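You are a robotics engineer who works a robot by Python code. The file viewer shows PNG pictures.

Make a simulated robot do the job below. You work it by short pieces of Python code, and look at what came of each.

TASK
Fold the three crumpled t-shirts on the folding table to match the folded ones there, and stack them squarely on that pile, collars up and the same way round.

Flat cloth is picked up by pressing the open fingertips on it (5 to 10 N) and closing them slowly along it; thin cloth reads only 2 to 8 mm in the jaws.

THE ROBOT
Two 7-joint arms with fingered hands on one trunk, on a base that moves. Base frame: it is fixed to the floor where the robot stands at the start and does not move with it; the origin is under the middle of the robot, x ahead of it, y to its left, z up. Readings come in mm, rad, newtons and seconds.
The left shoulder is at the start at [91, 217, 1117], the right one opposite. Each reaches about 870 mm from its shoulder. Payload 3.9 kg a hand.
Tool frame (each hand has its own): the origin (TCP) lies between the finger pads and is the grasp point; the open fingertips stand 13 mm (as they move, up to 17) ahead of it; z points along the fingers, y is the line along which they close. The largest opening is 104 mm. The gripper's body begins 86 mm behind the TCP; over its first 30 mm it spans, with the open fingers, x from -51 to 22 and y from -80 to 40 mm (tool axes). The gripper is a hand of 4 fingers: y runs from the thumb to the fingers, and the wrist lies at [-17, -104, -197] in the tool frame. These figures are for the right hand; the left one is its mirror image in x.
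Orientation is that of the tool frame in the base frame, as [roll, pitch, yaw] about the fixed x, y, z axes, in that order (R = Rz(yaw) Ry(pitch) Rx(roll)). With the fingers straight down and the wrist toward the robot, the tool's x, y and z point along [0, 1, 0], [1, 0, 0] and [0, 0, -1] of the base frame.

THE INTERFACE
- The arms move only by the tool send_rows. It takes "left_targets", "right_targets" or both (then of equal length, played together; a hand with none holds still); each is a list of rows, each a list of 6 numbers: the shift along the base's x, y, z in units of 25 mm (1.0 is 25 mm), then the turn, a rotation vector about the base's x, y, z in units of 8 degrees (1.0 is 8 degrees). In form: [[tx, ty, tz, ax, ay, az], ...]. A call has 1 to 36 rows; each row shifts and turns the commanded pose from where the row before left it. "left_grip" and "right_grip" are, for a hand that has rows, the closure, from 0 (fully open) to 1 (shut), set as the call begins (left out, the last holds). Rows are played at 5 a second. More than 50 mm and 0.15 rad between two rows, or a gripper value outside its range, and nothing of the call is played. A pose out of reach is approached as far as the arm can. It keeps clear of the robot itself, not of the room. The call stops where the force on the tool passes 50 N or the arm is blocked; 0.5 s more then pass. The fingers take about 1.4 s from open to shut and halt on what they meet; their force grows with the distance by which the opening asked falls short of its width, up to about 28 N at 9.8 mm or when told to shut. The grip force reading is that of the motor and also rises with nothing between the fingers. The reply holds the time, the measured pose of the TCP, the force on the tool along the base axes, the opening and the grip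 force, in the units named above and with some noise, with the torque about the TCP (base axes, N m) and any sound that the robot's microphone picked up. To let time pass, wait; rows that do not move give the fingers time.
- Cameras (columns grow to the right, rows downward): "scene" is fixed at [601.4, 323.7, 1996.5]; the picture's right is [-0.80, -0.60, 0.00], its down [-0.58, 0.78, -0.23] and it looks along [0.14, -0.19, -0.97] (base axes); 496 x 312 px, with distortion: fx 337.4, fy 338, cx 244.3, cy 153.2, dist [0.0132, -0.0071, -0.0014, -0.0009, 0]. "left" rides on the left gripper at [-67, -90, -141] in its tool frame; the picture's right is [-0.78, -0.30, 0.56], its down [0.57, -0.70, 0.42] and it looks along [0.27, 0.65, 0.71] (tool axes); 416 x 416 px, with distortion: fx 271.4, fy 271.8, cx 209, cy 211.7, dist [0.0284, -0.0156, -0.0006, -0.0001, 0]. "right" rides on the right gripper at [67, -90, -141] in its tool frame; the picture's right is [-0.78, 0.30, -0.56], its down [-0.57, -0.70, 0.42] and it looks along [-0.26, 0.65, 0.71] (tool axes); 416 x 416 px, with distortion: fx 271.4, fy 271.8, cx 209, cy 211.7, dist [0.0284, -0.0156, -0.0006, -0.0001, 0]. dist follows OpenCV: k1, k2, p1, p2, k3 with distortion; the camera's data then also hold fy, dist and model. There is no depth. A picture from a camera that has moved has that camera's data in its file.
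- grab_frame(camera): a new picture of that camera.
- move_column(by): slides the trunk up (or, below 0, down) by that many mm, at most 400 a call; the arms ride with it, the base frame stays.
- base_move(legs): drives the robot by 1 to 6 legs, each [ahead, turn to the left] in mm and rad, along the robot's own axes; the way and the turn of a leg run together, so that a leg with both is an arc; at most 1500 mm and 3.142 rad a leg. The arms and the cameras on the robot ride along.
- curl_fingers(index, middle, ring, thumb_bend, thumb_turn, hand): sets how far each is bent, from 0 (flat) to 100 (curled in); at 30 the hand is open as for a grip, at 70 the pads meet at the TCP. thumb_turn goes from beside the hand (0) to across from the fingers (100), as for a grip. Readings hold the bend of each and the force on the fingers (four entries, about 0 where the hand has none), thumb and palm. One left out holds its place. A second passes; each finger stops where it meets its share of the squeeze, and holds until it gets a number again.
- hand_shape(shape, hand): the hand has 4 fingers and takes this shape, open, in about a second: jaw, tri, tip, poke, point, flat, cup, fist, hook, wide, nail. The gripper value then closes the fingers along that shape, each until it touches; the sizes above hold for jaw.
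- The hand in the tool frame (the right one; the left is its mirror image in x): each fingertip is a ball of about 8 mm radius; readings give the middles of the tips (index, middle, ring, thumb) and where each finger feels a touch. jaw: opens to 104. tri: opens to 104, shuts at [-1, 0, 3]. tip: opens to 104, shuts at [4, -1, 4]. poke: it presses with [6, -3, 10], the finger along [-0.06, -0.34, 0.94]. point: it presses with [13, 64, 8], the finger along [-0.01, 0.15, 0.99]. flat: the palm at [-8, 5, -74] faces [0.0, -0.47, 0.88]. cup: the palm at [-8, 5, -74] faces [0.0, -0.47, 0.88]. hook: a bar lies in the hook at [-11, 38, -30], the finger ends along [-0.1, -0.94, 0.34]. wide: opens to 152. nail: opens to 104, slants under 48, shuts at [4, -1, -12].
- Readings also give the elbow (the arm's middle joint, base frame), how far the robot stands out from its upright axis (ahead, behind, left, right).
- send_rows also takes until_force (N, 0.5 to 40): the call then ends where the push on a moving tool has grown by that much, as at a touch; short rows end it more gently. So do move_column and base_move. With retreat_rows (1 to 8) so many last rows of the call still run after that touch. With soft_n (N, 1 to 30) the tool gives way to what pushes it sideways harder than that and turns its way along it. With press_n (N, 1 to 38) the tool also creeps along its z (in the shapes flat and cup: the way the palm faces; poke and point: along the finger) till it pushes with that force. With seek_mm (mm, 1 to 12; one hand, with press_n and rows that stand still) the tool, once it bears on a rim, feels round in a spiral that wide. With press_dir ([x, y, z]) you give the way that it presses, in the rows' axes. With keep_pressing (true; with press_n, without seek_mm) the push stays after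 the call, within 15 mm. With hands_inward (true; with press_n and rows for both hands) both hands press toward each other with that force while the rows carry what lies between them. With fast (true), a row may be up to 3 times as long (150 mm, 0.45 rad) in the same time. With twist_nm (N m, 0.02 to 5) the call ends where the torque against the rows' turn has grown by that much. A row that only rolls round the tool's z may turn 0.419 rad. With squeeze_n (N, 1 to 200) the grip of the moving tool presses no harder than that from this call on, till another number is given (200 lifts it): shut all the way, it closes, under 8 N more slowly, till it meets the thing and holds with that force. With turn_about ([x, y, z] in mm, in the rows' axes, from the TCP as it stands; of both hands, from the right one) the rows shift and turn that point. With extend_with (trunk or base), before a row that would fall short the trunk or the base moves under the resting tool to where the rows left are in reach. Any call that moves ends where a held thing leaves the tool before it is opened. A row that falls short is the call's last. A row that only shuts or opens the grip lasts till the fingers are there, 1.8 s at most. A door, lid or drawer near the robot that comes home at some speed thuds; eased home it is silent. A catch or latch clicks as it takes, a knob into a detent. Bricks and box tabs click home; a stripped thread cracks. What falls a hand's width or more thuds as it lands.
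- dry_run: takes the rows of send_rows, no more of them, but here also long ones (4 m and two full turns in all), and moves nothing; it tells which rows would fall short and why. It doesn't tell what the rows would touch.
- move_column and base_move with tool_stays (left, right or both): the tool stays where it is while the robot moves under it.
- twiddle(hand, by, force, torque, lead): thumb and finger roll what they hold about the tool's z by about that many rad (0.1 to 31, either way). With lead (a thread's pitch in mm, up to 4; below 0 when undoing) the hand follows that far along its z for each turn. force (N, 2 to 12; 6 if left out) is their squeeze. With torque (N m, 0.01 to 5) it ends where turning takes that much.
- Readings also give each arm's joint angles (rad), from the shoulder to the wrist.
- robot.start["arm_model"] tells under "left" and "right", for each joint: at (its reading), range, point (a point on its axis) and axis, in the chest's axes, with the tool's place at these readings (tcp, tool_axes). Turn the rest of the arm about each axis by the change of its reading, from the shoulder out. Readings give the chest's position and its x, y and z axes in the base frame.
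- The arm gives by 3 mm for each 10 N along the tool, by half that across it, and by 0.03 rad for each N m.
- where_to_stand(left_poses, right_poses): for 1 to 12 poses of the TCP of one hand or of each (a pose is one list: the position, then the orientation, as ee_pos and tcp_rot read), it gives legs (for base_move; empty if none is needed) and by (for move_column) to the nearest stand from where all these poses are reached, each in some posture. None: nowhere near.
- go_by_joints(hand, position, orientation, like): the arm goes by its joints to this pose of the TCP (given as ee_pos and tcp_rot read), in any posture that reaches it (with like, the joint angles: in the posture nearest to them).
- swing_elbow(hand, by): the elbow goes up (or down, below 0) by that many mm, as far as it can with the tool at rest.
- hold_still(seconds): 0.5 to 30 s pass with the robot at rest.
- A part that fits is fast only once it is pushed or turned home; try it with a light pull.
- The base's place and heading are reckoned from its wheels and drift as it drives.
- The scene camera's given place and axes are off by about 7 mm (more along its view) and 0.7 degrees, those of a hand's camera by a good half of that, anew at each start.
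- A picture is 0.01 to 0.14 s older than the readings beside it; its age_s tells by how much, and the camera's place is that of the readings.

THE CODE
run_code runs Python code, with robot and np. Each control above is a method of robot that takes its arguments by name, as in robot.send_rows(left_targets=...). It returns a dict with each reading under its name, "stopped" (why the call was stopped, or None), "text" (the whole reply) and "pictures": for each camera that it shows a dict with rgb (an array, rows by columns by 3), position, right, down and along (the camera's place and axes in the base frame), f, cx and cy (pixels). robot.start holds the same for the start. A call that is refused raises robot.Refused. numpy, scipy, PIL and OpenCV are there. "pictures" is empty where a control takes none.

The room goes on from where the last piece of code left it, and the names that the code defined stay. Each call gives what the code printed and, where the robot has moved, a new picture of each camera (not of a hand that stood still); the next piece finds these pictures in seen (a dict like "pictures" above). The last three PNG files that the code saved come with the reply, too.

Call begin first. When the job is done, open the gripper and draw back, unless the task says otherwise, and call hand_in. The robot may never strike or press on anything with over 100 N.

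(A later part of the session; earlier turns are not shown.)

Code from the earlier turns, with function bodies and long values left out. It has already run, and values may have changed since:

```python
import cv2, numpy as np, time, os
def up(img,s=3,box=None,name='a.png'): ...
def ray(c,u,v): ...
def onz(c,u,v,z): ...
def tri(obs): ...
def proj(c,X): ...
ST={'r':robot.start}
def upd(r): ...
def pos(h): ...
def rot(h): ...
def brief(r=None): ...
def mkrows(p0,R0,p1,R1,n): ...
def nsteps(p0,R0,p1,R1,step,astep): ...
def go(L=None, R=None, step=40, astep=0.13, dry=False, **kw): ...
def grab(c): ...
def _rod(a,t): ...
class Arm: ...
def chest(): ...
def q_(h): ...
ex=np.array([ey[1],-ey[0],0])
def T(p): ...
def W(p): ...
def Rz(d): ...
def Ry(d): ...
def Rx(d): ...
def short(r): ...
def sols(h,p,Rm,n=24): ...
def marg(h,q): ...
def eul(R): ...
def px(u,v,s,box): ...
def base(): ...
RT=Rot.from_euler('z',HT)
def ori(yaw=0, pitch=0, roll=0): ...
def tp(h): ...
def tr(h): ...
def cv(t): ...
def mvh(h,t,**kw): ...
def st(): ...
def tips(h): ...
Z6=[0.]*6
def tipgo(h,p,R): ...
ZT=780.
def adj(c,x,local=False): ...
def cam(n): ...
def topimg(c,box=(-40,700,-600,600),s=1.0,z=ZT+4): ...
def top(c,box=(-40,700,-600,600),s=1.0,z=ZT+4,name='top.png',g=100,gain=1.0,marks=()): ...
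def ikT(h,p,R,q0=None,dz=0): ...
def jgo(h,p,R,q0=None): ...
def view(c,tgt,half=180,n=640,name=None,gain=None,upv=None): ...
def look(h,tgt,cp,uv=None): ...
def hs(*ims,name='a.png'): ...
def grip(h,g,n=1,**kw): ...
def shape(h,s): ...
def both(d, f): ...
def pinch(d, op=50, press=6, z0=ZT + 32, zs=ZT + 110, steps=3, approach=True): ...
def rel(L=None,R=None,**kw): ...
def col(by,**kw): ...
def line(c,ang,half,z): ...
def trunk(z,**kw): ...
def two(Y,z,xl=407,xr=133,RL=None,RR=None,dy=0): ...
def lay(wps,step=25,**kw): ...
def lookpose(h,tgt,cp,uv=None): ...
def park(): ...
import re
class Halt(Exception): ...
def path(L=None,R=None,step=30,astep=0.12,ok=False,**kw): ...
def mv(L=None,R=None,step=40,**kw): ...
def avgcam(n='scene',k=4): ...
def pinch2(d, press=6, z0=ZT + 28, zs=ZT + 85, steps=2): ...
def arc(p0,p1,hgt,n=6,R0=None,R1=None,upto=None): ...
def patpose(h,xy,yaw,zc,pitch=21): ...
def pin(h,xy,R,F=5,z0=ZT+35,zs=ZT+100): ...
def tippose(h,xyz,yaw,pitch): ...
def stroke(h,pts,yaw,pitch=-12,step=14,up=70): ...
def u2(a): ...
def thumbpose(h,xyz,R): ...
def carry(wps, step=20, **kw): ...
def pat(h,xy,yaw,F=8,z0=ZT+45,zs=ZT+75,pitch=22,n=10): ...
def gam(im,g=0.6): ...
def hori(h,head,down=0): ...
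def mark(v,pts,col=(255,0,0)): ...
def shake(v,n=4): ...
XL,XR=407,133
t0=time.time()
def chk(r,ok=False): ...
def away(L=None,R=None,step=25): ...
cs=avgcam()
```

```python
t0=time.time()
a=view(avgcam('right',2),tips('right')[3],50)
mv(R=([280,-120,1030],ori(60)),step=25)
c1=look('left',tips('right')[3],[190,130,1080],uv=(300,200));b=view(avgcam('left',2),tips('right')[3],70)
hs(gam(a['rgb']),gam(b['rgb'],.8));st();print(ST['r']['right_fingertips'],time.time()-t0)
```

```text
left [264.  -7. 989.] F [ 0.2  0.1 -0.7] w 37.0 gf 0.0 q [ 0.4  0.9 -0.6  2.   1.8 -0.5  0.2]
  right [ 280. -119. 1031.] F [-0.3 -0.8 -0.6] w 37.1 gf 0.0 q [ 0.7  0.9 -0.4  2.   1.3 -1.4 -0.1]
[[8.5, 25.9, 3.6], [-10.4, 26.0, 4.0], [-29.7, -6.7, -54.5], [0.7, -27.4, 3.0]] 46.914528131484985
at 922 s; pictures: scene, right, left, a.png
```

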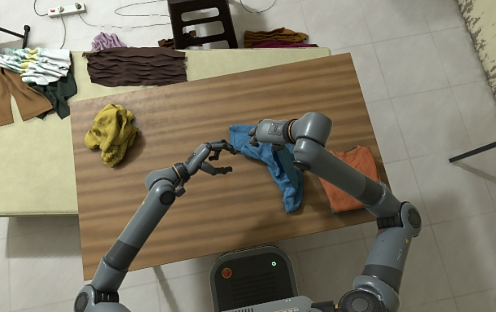

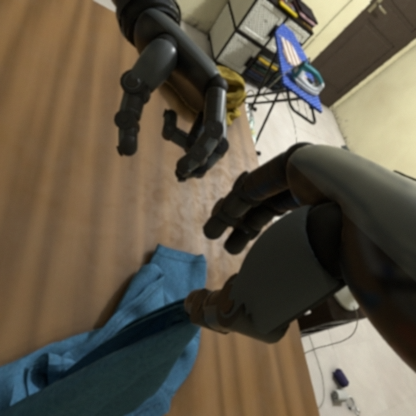

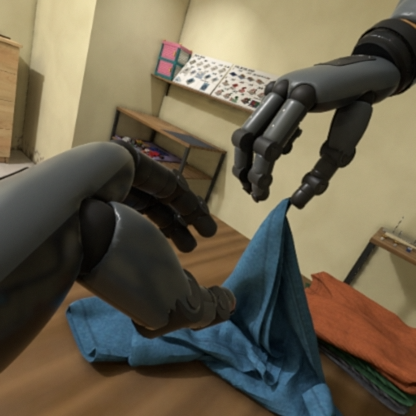

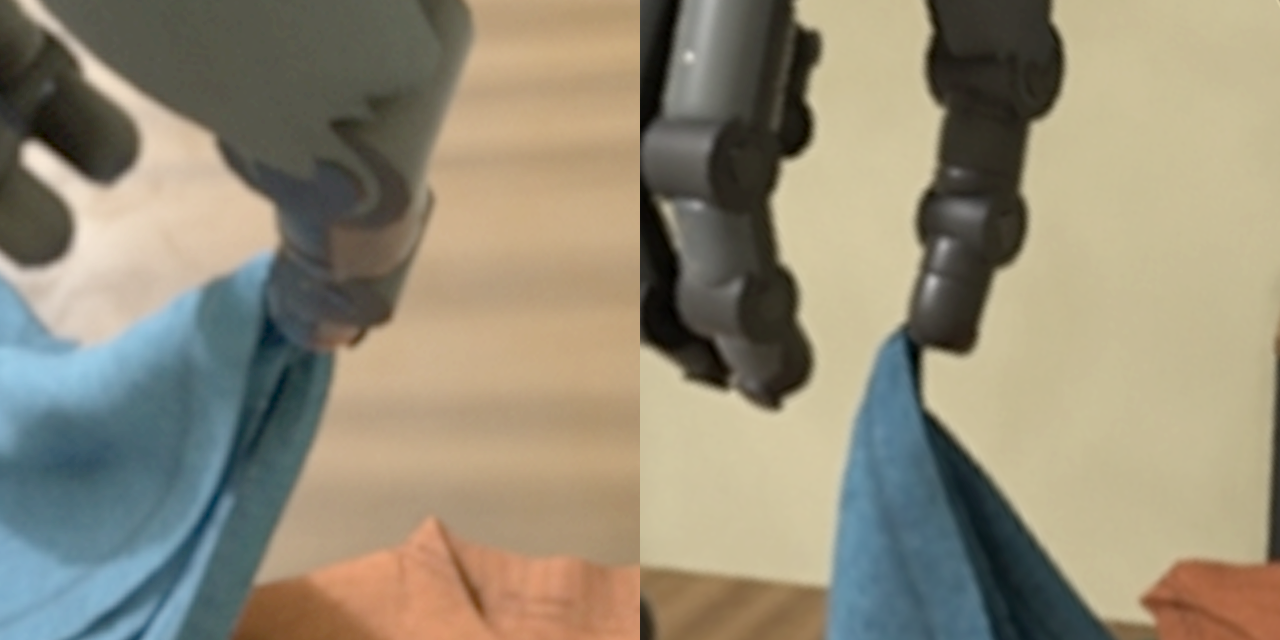

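```python
t0=time.time()
grip('right',1,n=4)
mv(R=([400,-200,930],ori(40)),step=25)
c1=look('left',[230,-150,800],[190,20,1060],uv=(300,200));st()
top(avgcam('left',2),box=(80,420,-300,40),s=2.5,g=50,z=800,gain=1.3);print(time.time()-t0)
```

```text
left [248. -15. 900.] F [-0.2  0.5  0.4] w 37.0 gf 0.0 q [ 0.7  0.7 -0.8  1.9  1.1 -1.2  0.6]
  right [ 399. -202.  928.] F [-0.9 -0.1 -1.7] w 0.0 gf 27.6 q [ 0.7  0.8 -0.5  1.6  1.1 -1.2 -0.1]
64.39917635917664
at 929 s; pictures: scene, right, left, top.png
```

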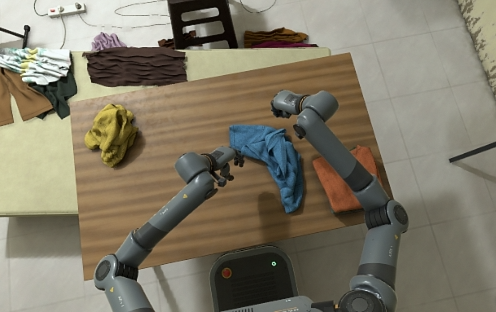

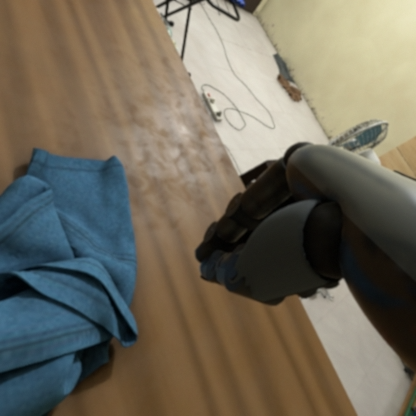

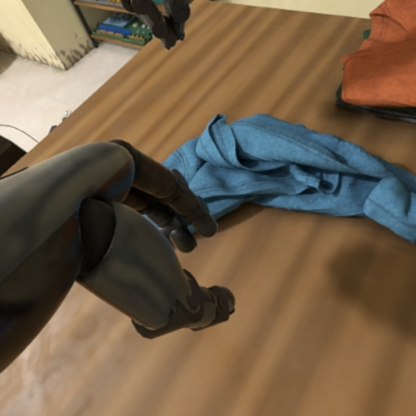

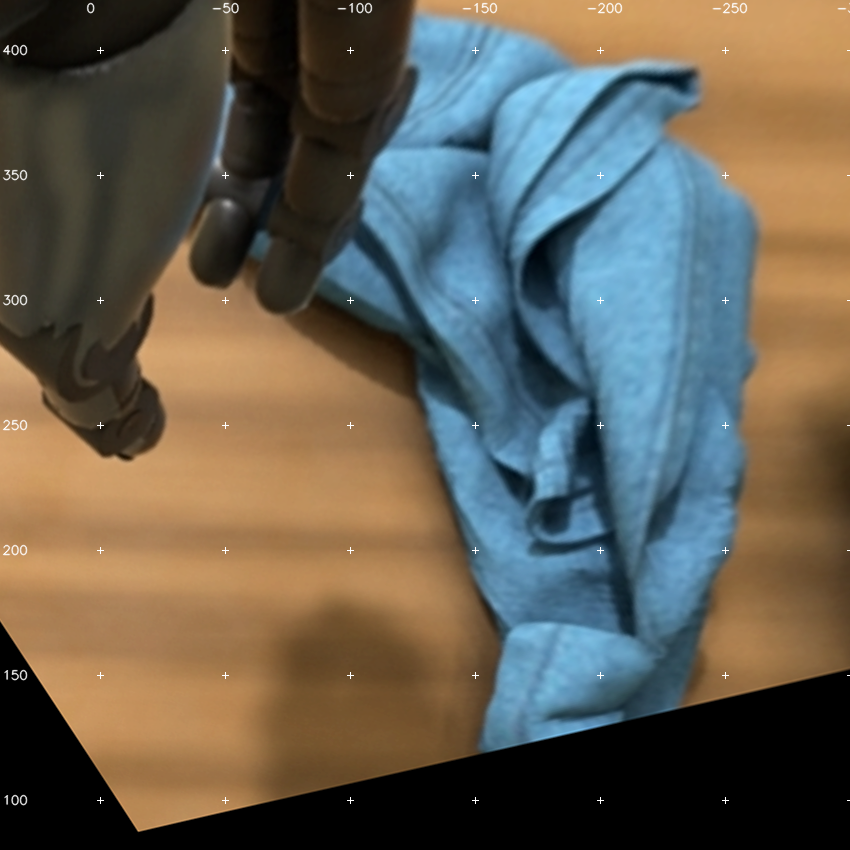

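```python
t0=time.time()
cl=avgcam('left',2)
cr=look('right',[290,-195,810],[250,-330,1070],uv=(125,200));cr=avgcam('right',2);st()
A1=view(cl,[290,-195,810],130,upv=ex);A2=view(cr,[290,-195,810],130,upv=ex);hs(gam(A1['rgb'],.8),gam(A2['rgb'],.8));print(time.time()-t0)
```

```text
left [248. -15. 900.] F [ 0.4 -0.   0.2] w 37.0 gf 0.0 q [ 0.7  0.7 -0.8  1.9  1.1 -1.2  0.6]
  right [ 271. -315.  900.] F [ 0.1  0.1 -0.7] w 0.0 gf 28.5 q [ 0.4  1.1 -0.4  1.7  1.6 -1.3  0.3]
14.745885133743286
at 933 s; pictures: scene, right, a.png
```

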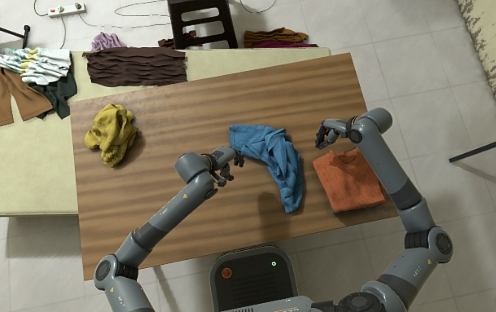

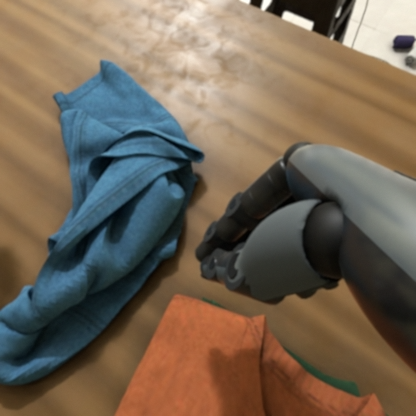

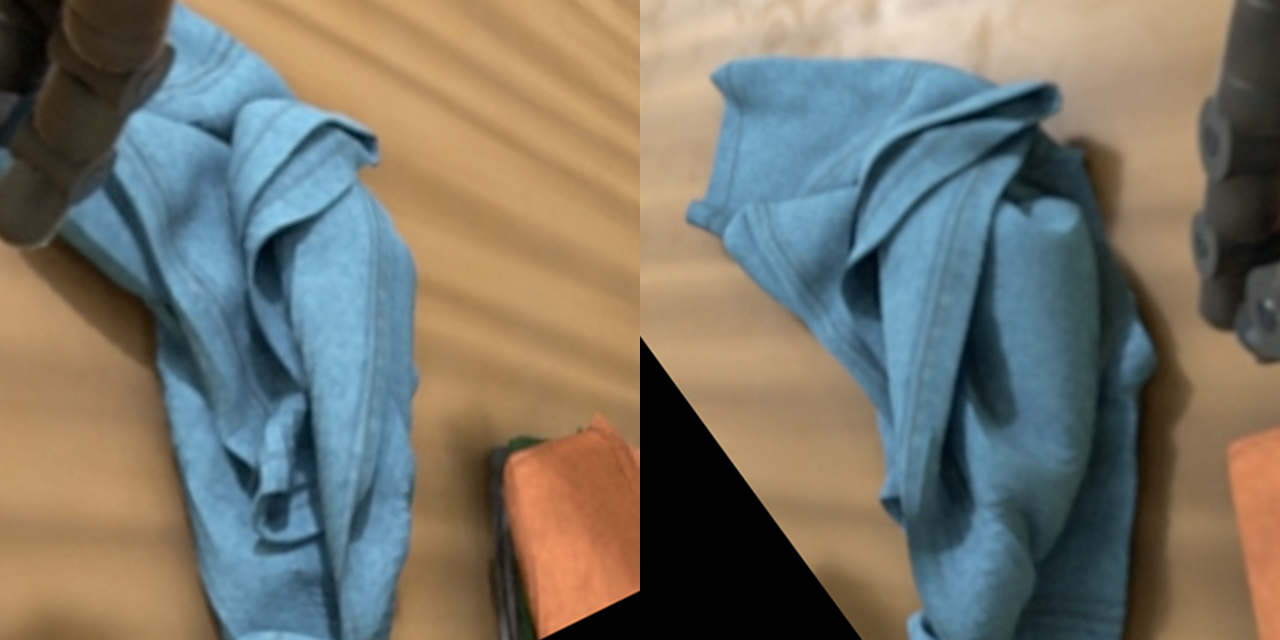

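```python
t0=time.time()
pA=T(tri([(A1,372,145),(A2,414,92)])[0]);pA2=T(tri([(A1,330,120),(A2,360,92)])[0]);pB=T(tri([(A1,257,500),(A2,243,497)])[0]);print(pA.round(),pA2.round(),pB.round())
def airpinch(h,p,R,op=34,up=60):
    p=np.array(p,float);mvh(h,(p+[0,0,up],R),**{h+'_grip':1-op/104});mvh(h,(p,R),step=14)
    grip(h,.85,n=2);grip(h,1,n=4)
airpinch('right',pA+[-3,12,-1],ori(5),op=38)
mv(R=(pA+[30,20,90],None),step=18);st()
hs(gam(view(cam('right'),tp('right')-[0,0,20],90)['rgb'],.8),gam(view(cam('left'),[290,-195,830],150,upv=ex)['rgb'],.8));print(time.time()-t0)
```

```text
[ 384. -234.  802.] [ 389. -209.  800.] [ 217. -162.  814.]
  left [247. -15. 900.] F [0.9 0.8 0. ] w 37.0 gf 0.0 q [ 0.7  0.7 -0.8  1.9  1.1 -1.2  0.6]
  right [ 414. -213.  893.] F [-0.3  0.  -0.8] w 0.1 gf 27.7 q [ 0.7  0.8 -0.7  1.6  0.7 -1.1  0.7]
98.92256903648376
at 943 s; pictures: scene, right, a.png
```

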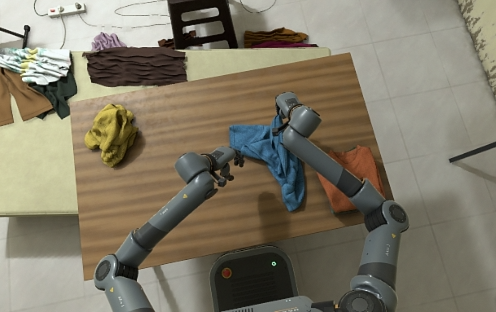

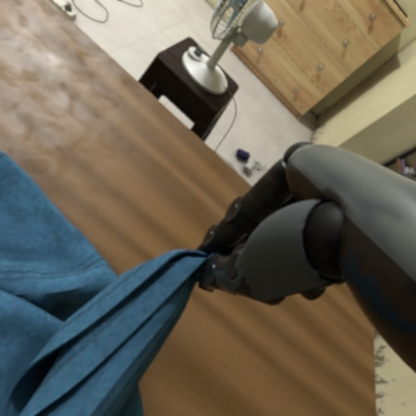

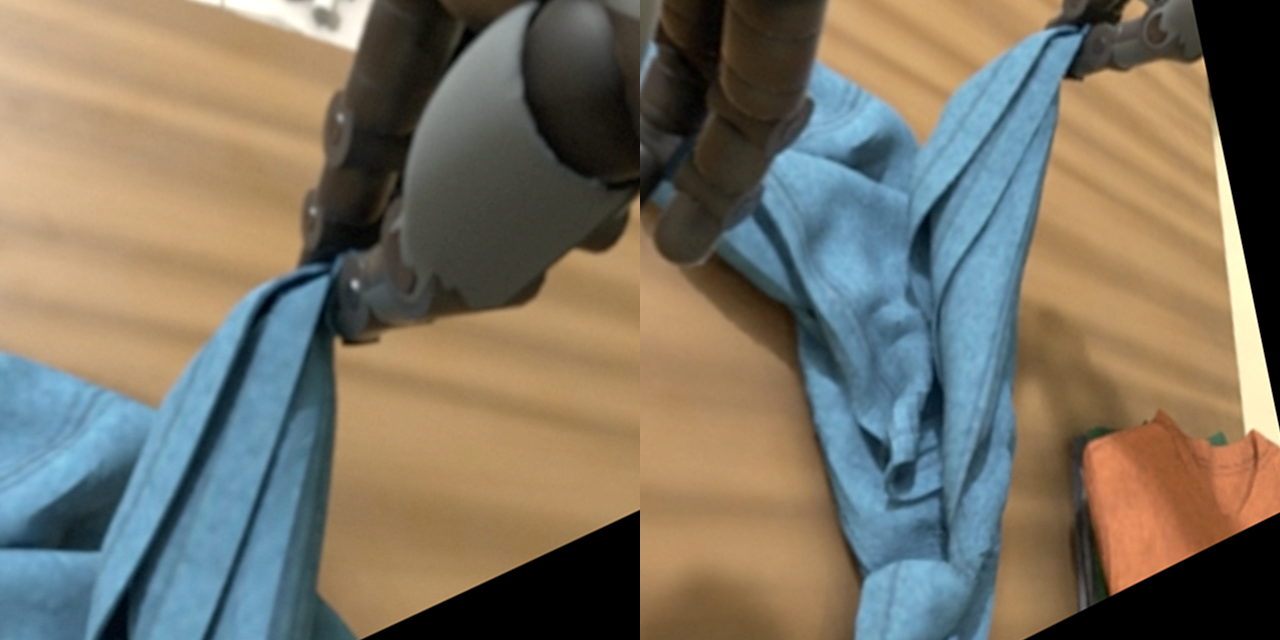

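```python
t0=time.time()
airpinch('left',[230,-164,809],ori(-75,5),op=28,up=75)
path(L=[([225,-150,860],None),([215,-60,950],ori(-60,5))],R=[([414,-205,900],None),([370,-200,970],ori(15))],step=20);st()
hs(gam(view(cam('left'),tp('left')-[0,0,30],110)['rgb'],.8),gam(view(cam('scene'),[290,-130,880],240,upv=ex)['rgb'],.8));print(time.time()-t0)
```

```text
left [216. -60. 952.] F [-0.2  0.4  0.7] w 0.3 gf 28.2 q [ 0.7  0.7 -0.9  2.2  0.8 -1.2  0.3]
  right [ 371. -201.  970.] F [-0.1 -0.1 -0.3] w 0.1 gf 28.2 q [ 0.7  0.9 -0.7  1.8  0.9 -1.2  0.6]
95.02557969093323
at 953 s; pictures: scene, right, left, a.png
```

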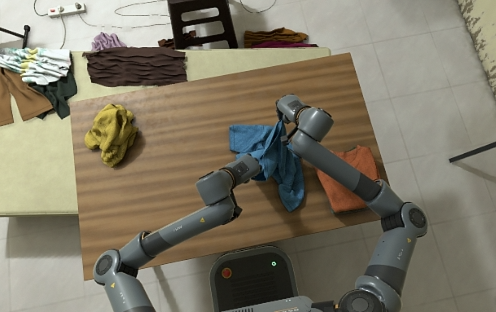

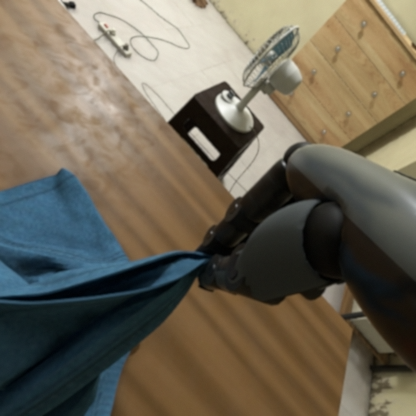

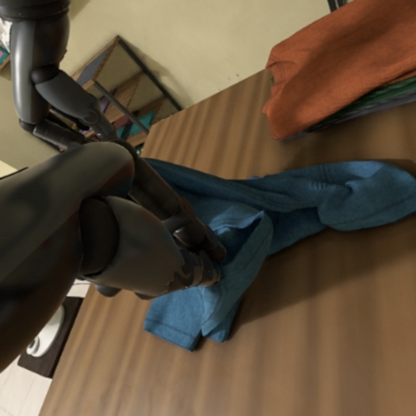

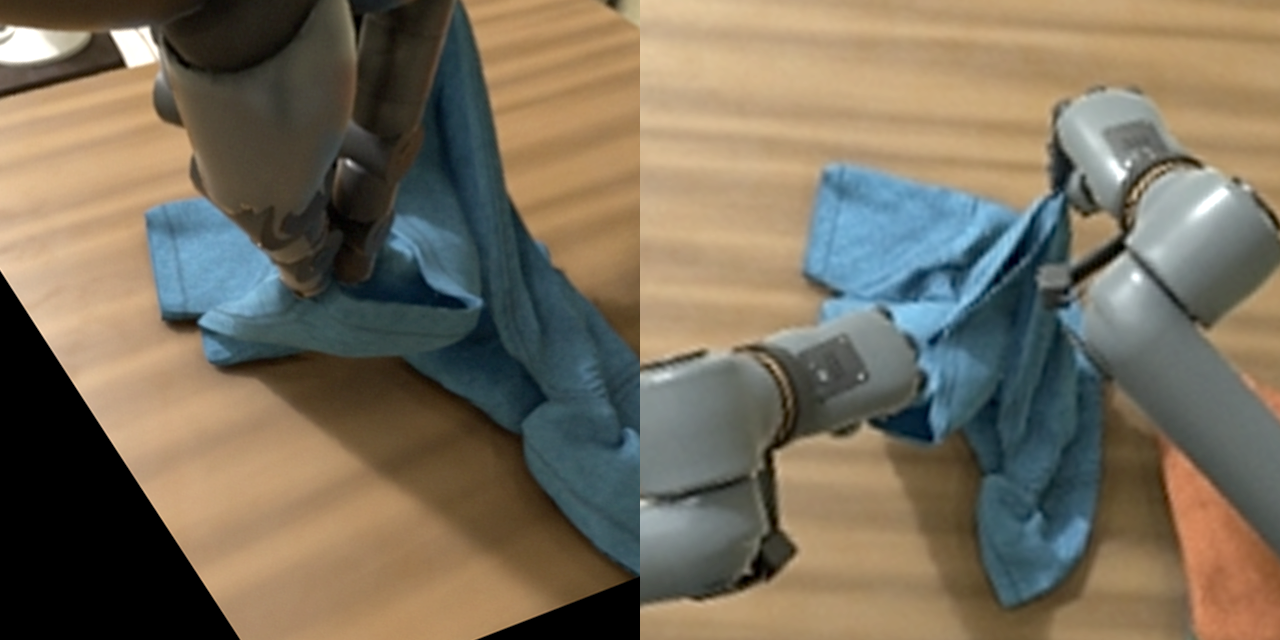

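```python
t0=time.time()
path(L=[([250,120,1000],ori(-45))],R=[([260,-130,1000],ori(25))],step=25)
trunk(1480)
mv(L=([260,137,1290],None),R=([260,-137,1290],None),step=10);upd(robot.hold_still(seconds=.5));st()
hs(gam(view(avgcam(k=2),[260,0,1100],260,upv=ex)['rgb'],.8));print(time.time()-t0)
```

```text
left [ 259.  138. 1290.] F [-0.6  0.2 -0.3] w 0.3 gf 27.9 q [ 0.6  1.1 -0.5  2.2  1.2 -1.2  0.2]
  right [ 260. -137. 1291.] F [-0.3 -0.6 -0.5] w 0.1 gf 28.7 q [ 0.6  1.  -0.6  2.3  0.9 -1.3  0.7]
97.49711751937866
at 961 s; pictures: scene, right, left, a.png
```

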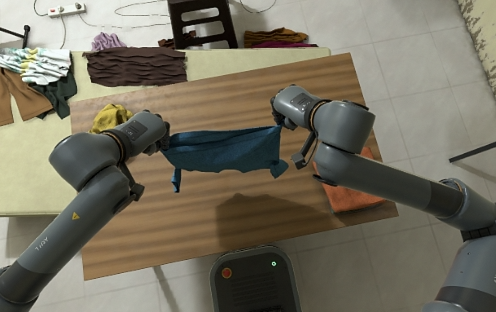

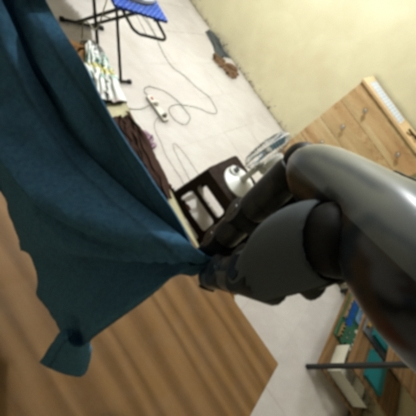

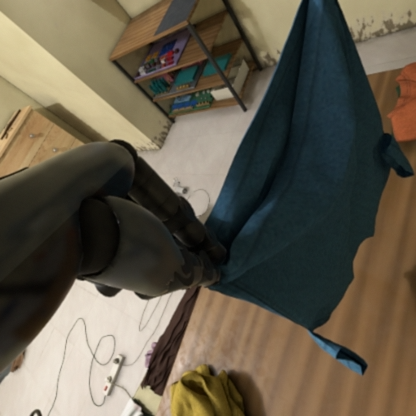

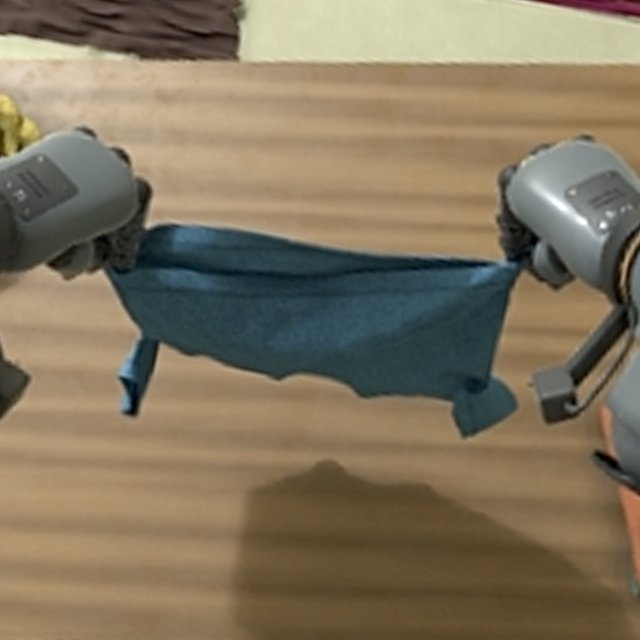

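```python
t0=time.time()
mv(L=([260,144,1290],None),R=([260,-144,1290],None),step=7);upd(robot.hold_still(seconds=.5));st()
shake([45,0,15],4)
c0=avgcam(k=2)
Lw=[];Rw=[]
for f in(.33,.66,1):
    l,r_=line([260+15*f,-200*f],-90*f,143,1270-20*f);Lw.append((l,ori(-45-18*f,30*f)));Rw.append((r_,ori(25+40*f)))
path(L=Lw,R=Rw,step=22);upd(robot.hold_still(seconds=.5));st()
hs(gam(view(c0,[260,0,1050],260,upv=ex)['rgb'],.8),gam(view(avgcam(k=2),[270,-200,1000],260,upv=ex)['rgb'],.8));print(time.time()-t0)
```

```text
left [ 261.  143. 1289.] F [-0.3  0.2  0.4] w 0.3 gf 27.9 q [ 0.6  1.1 -0.5  2.2  1.2 -1.2  0.2]
  right [ 259. -145. 1291.] F [-0.7  0.2 -0.1] w 0.1 gf 27.8 q [ 0.6  1.1 -0.6  2.3  0.9 -1.3  0.7]
  left [ 419. -200. 1249.] F [-2.7  0.6 -0.2] w 0.3 gf 28.2 q [ 1.   0.2 -0.8  1.2  1.2 -0.6 -0.3]
  right [ 134. -200. 1251.] F [ 2.6 -1.2 -0.7] w 0.1 gf 27.8 q [ 0.   1.2 -0.   2.5  1.5 -1.2 -0.3]
181.3259551525116
at 971 s; pictures: scene, right, left, a.png
```

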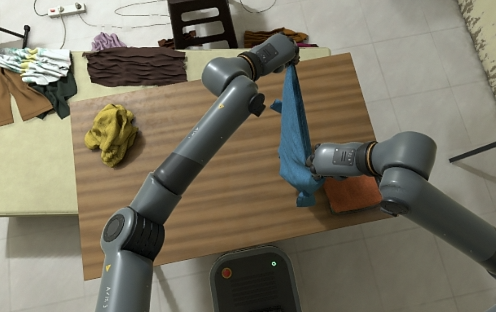

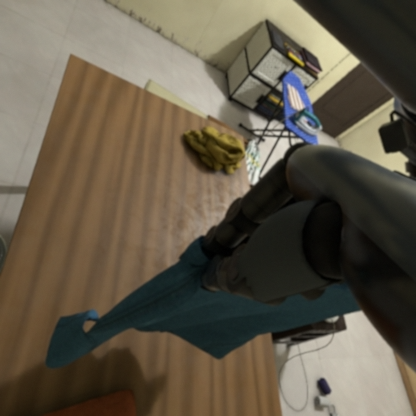

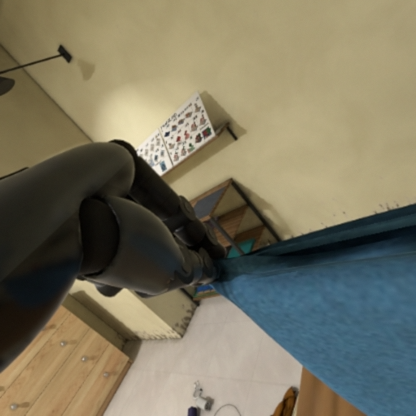

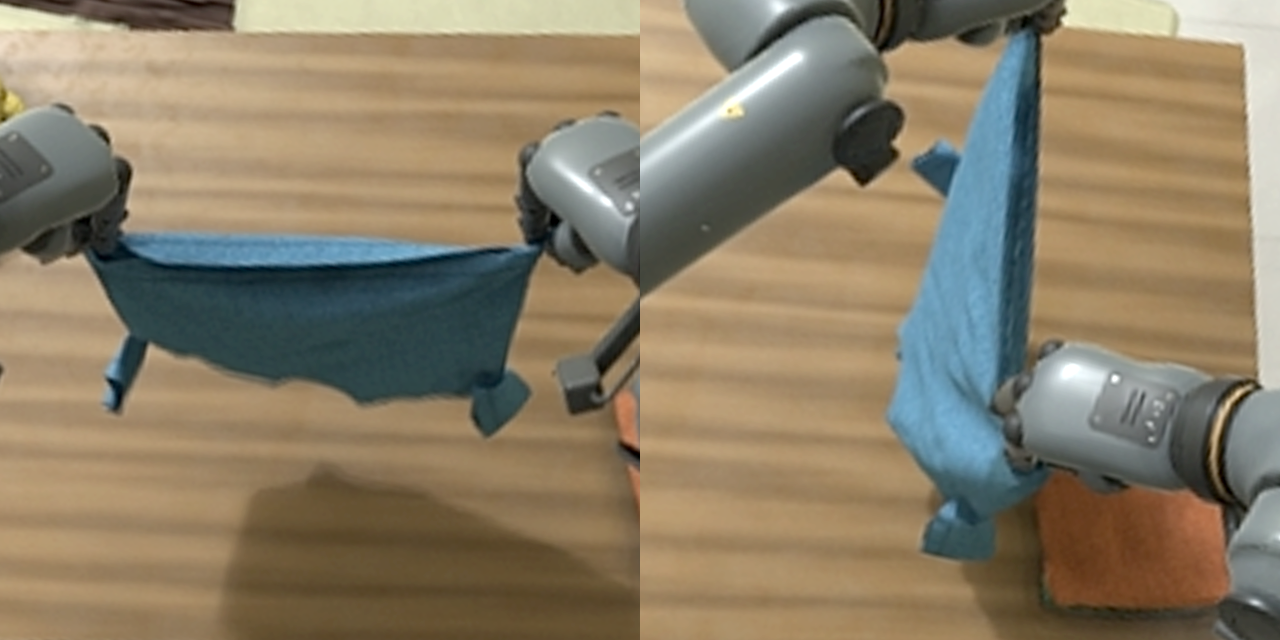

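```python
t0=time.time()
XL,XR=412,134
lay([(-205,1238,XL,XR,ori(-62,30),ori(70))])
lay([(-165,1190,XL,XR),(-20,1070,XL,XR,ori(-60,22),ori(62))]);st()
trunk(1310,tool_stays='both')
lay([(120,910,XL,XR,ori(-60,8),ori(55))]);st()
trunk(1200,tool_stays='both')
lay([(195,825,XL,XR,ori(-55),ori(45)),(218,798,XL,XR)],step=20);st()
grip('both',0.45,n=3);away(L=[0,20,55],R=[0,20,55],step=15)
hs(view(cam('left'),tp('left')-[0,10,30],100),view(cam('right'),tp('right')-[0,10,30],100))
top(avgcam(k=2),box=(0,560,-280,320),s=1.5,g=50,gain=1.2); print(time.time()-t0)
```

```text
left [ 413.  -19. 1070.] F [-0.9 -0.4 -0.5] w 0.3 gf 28.3 q [ 0.8  0.4 -0.8  1.1  1.4 -0.6 -0.8]
  right [ 135.  -18. 1068.] F [ 1.9  0.2 -0.7] w 0.1 gf 28.0 q [ 0.2  0.7 -0.9  2.1  0.6 -1.1 -0. ]
  left [412. 120. 908.] F [ 0.  -0.5  0.4] w 0.3 gf 28.0 q [ 0.8  0.6 -0.8  1.2  1.5 -0.8 -0.7]
  right [134. 118. 910.] F [ 0.8 -0.4  0.5] w 0.1 gf 28.2 q [ 0.4  0.3 -1.1  1.9  0.3 -1.2  0.4]
  left [411. 218. 797.] F [ 0.3 -0.3  0.4] w 0.3 gf 28.2 q [ 0.8  0.7 -0.8  1.2  1.5 -0.9 -0.7]
  right [135. 218. 798.] F [-0.1  0.1  0.8] w 0.1 gf 28.2 q [ 0.6  0.1 -1.3  1.6  0.2 -1.2  0.7]
232.11408686637878
at 991 s; pictures: scene, right, left, a.png, top.png
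```

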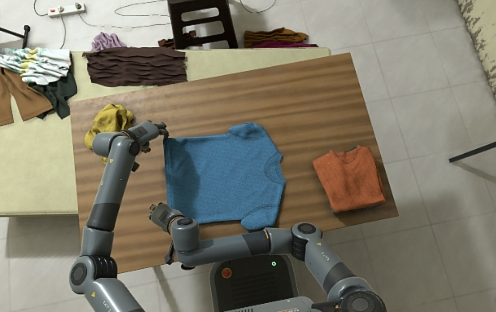

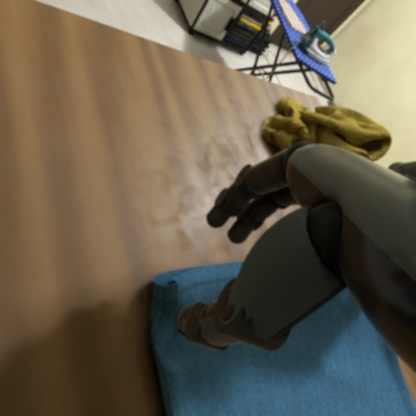

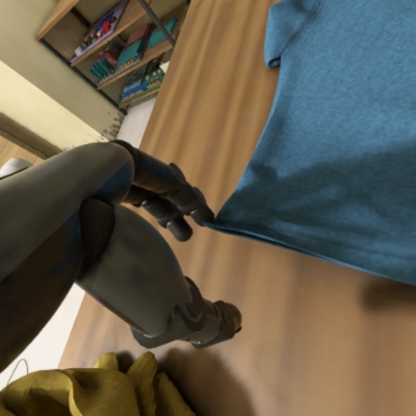

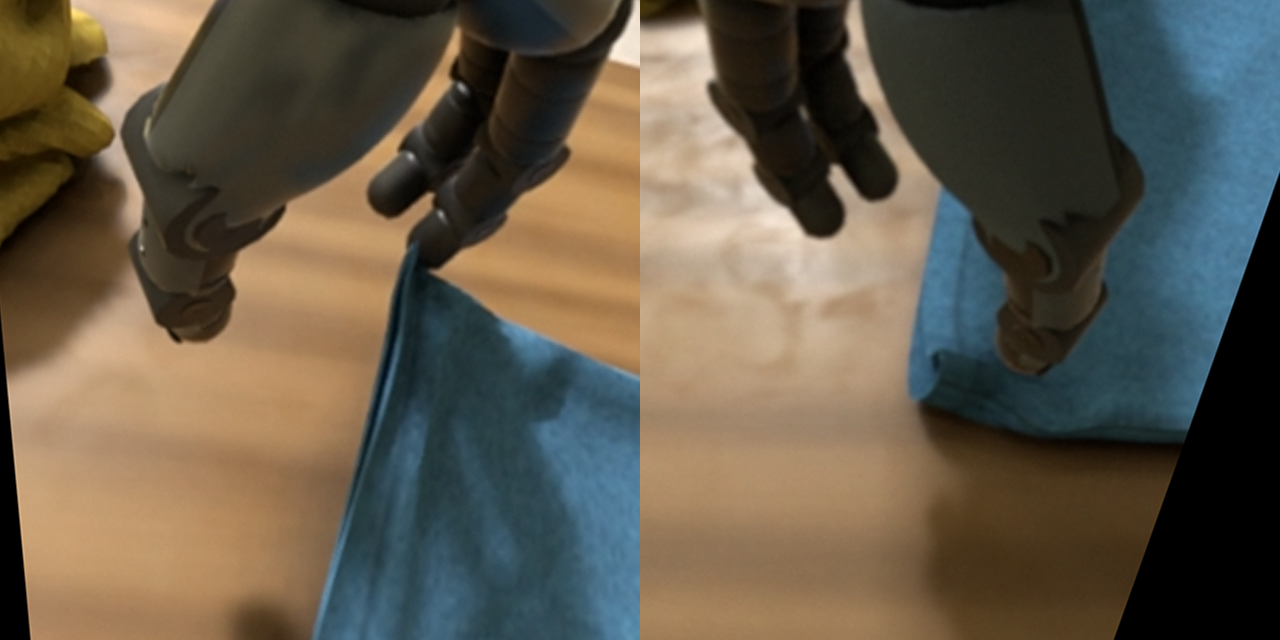

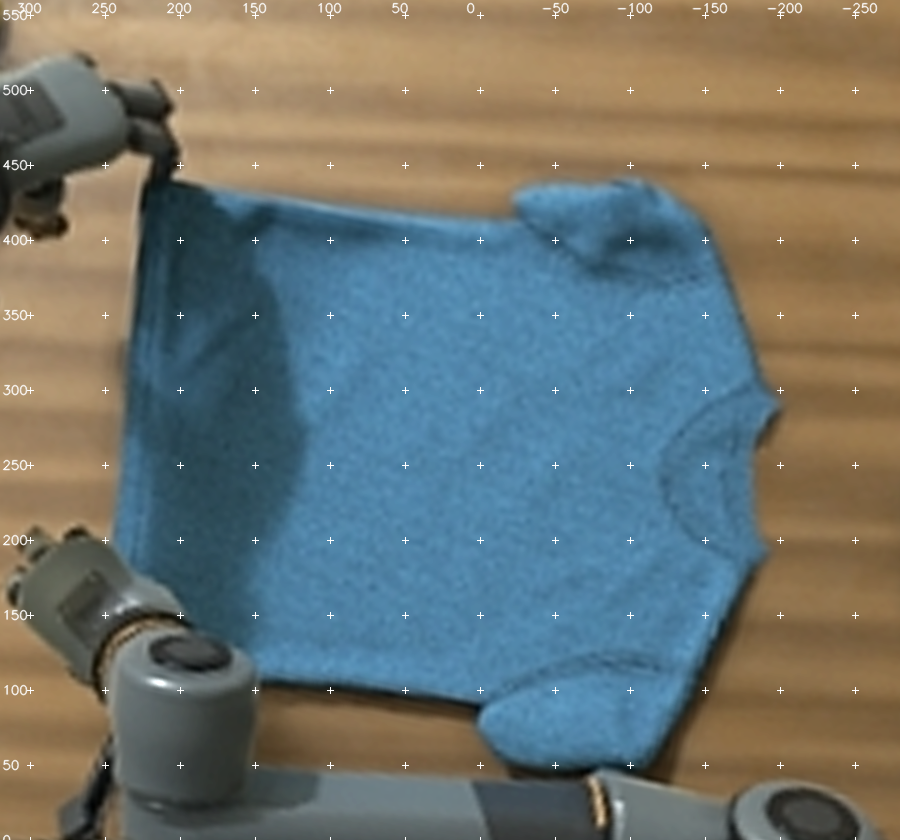

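```python
t0=time.time()
away(R=[30,-100,90])
print(tips('left').round(),ST['r']['left_finger forces'])
mv(L=([416,222,825],None),step=12)
grip('left',1,n=3);a=view(cam('left'),tp('left')-[0,10,20],80)
grip('left',.5,n=3);away(L=[0,10,30],step=12);b=view(cam('left'),tp('left')-[0,10,30],100)
hs(gam(a['rgb'],.8),gam(b['rgb'],.8));st();print(time.time()-t0)
```

```text
[[425. 202. 847.]
 [442. 212. 846.]
 [432. 260. 906.]
 [390. 268. 849.]] [0.0, 0.0, 0.1, 0.0, 0.0, 0.1]
  left [416. 234. 856.] F [-0.1  0.1 -0.4] w 50.8 gf 0.0 q [ 0.8  0.8 -0.7  1.2  1.5 -1.  -0.7]
  right [164. 139. 945.] F [0.2 0.6 0.4] w 56.4 gf 0.0 q [ 0.8  0.3 -1.1  2.   0.5 -1.5  0.7]
221.67437148094177
at 1000 s; pictures: scene, right, left, a.png
```

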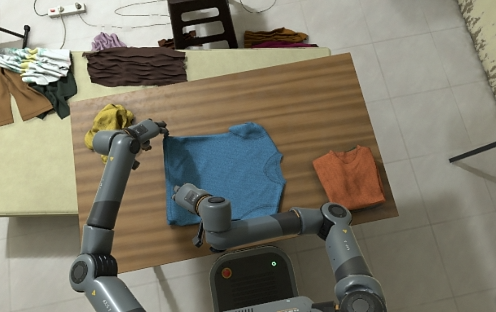

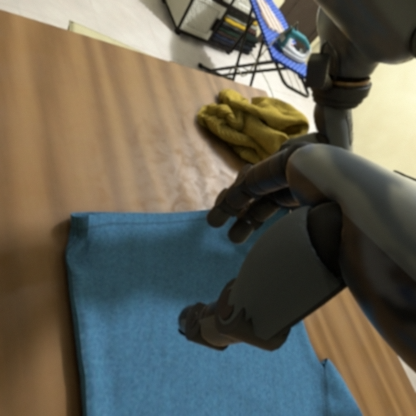

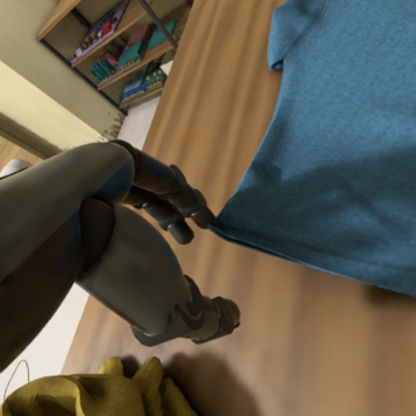

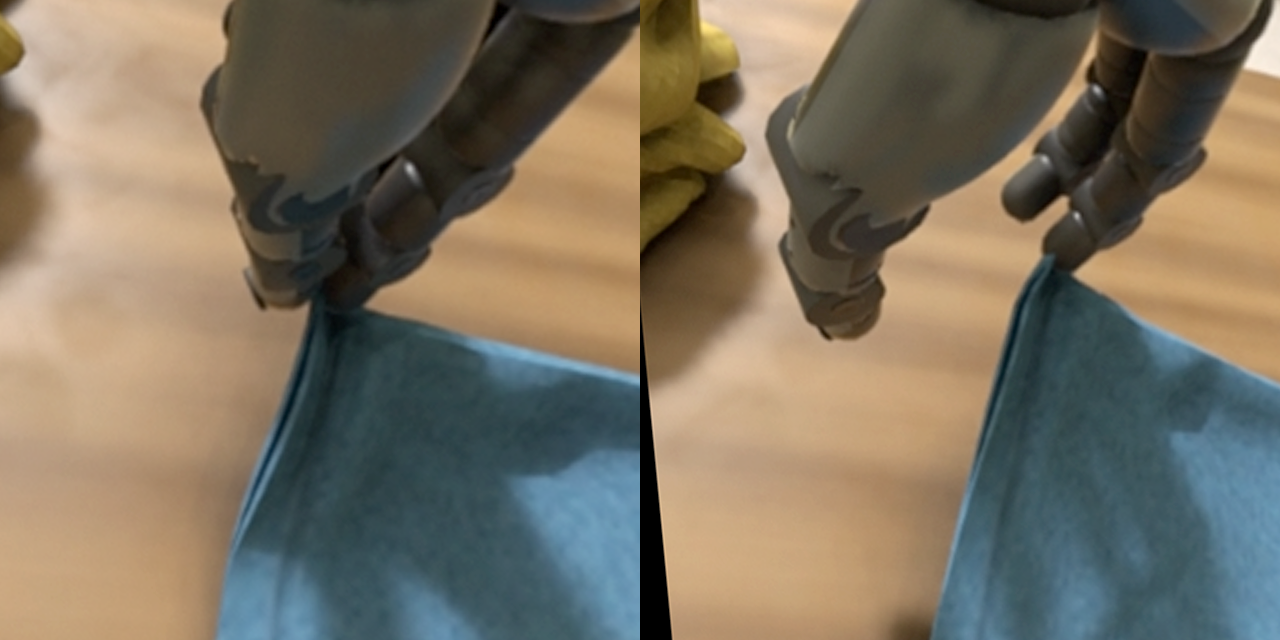

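```python
t0=time.time()
mv(L=([412,240,835],None),step=12)
mv(R=([280,60,930],ori(45)))
pin('right',(385,135),ori(40),F=8,z0=ZT+28,zs=ZT+100)
r=mv(L=([425,285,895],None),step=6,until_force=6,ok=True);st()
b=view(cam('left'),tp('left')-[0,30,50],130);hs(gam(b['rgb'],.8));print(time.time()-t0)
```

```text
pin [383. 135. 794.]
  left [427. 285. 896.] F [-0.7 -0.3 -0.2] w 51.7 gf 0.0 q [ 0.9  0.9 -0.7  1.2  1.6 -1.1 -0.8]
  right [384. 135. 792.] F [ 0.7 -0.   8.9] w 5.9 gf 3.1 q [ 1.   0.  -1.   0.9  0.7 -0.8  0.3]
195.5833580493927
at 1011 s; pictures: scene, right, left, a.png
```

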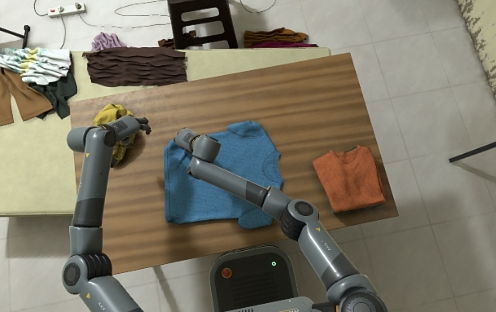

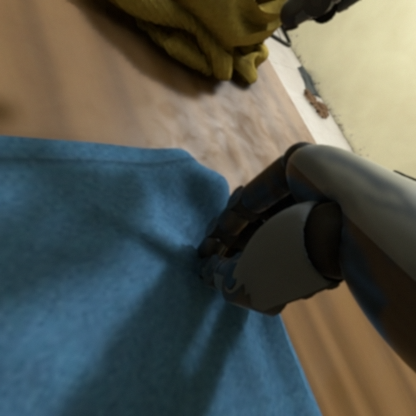

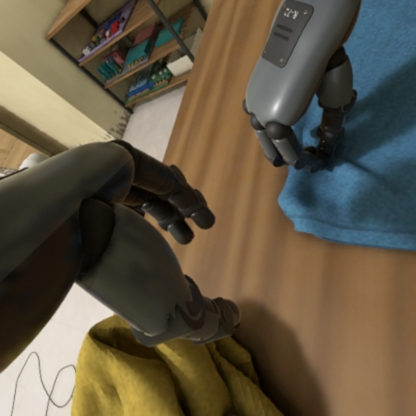

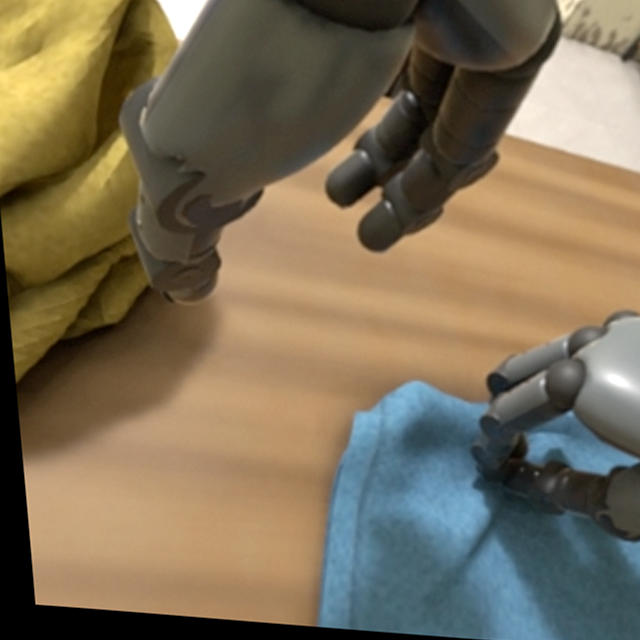

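```python
t0=time.time()
away(R=[0,0,12],step=6);grip('right',.7,n=2);away(R=[0,0,50],step=15)
b=view(cam('right'),tp('right')-[0,0,30],100);hs(gam(b['rgb'],.8));print(time.time()-t0)
```

```text
! stopped in row 2 (right hand): the held thing left the tool; the commanded pose is now the measured one
16.806020498275757
at 1015 s; pictures: scene, right, a.png
```

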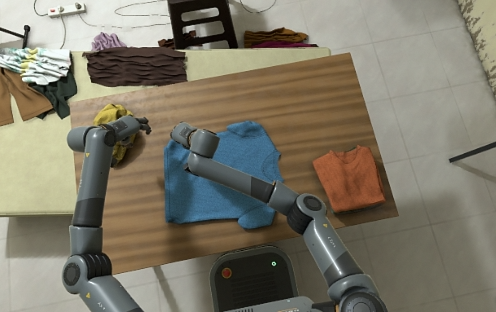

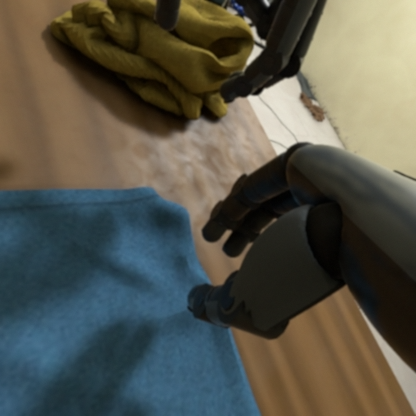

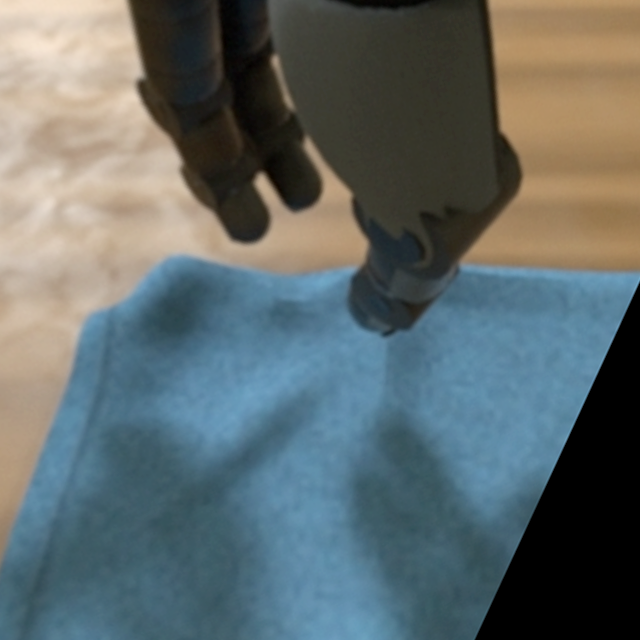

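```python
t0=time.time()
rel(L=[0,0,60],R=[0,-20,60]);park();cs=avgcam();top(cs,box=(0,500,-250,290),s=1.9,g=50,gain=1.2)
cl=cam('left'); cr=cam('right'); hs(gam(view(cr,[250,-80,790],240)['rgb'],.8),gam(view(cl,[270,60,790],240)['rgb'],.8)); st(); print(time.time()-t0)
```

```text
left [ 250.  340. 1000.] F [0.7 0.1 0.1] w 52.0 gf 0.0 q [ 0.3  1.6 -0.2  1.9  2.  -1.1 -0.7]
  right [ 249. -338. 1000.] F [ 0.3 -0.4 -0.1] w 29.8 gf 0.1 q [ 0.3  1.2 -0.   1.9  1.7 -1.4 -0.6]
16.941463470458984
at 1020 s; pictures: scene, right, left, top.png, a.png
```

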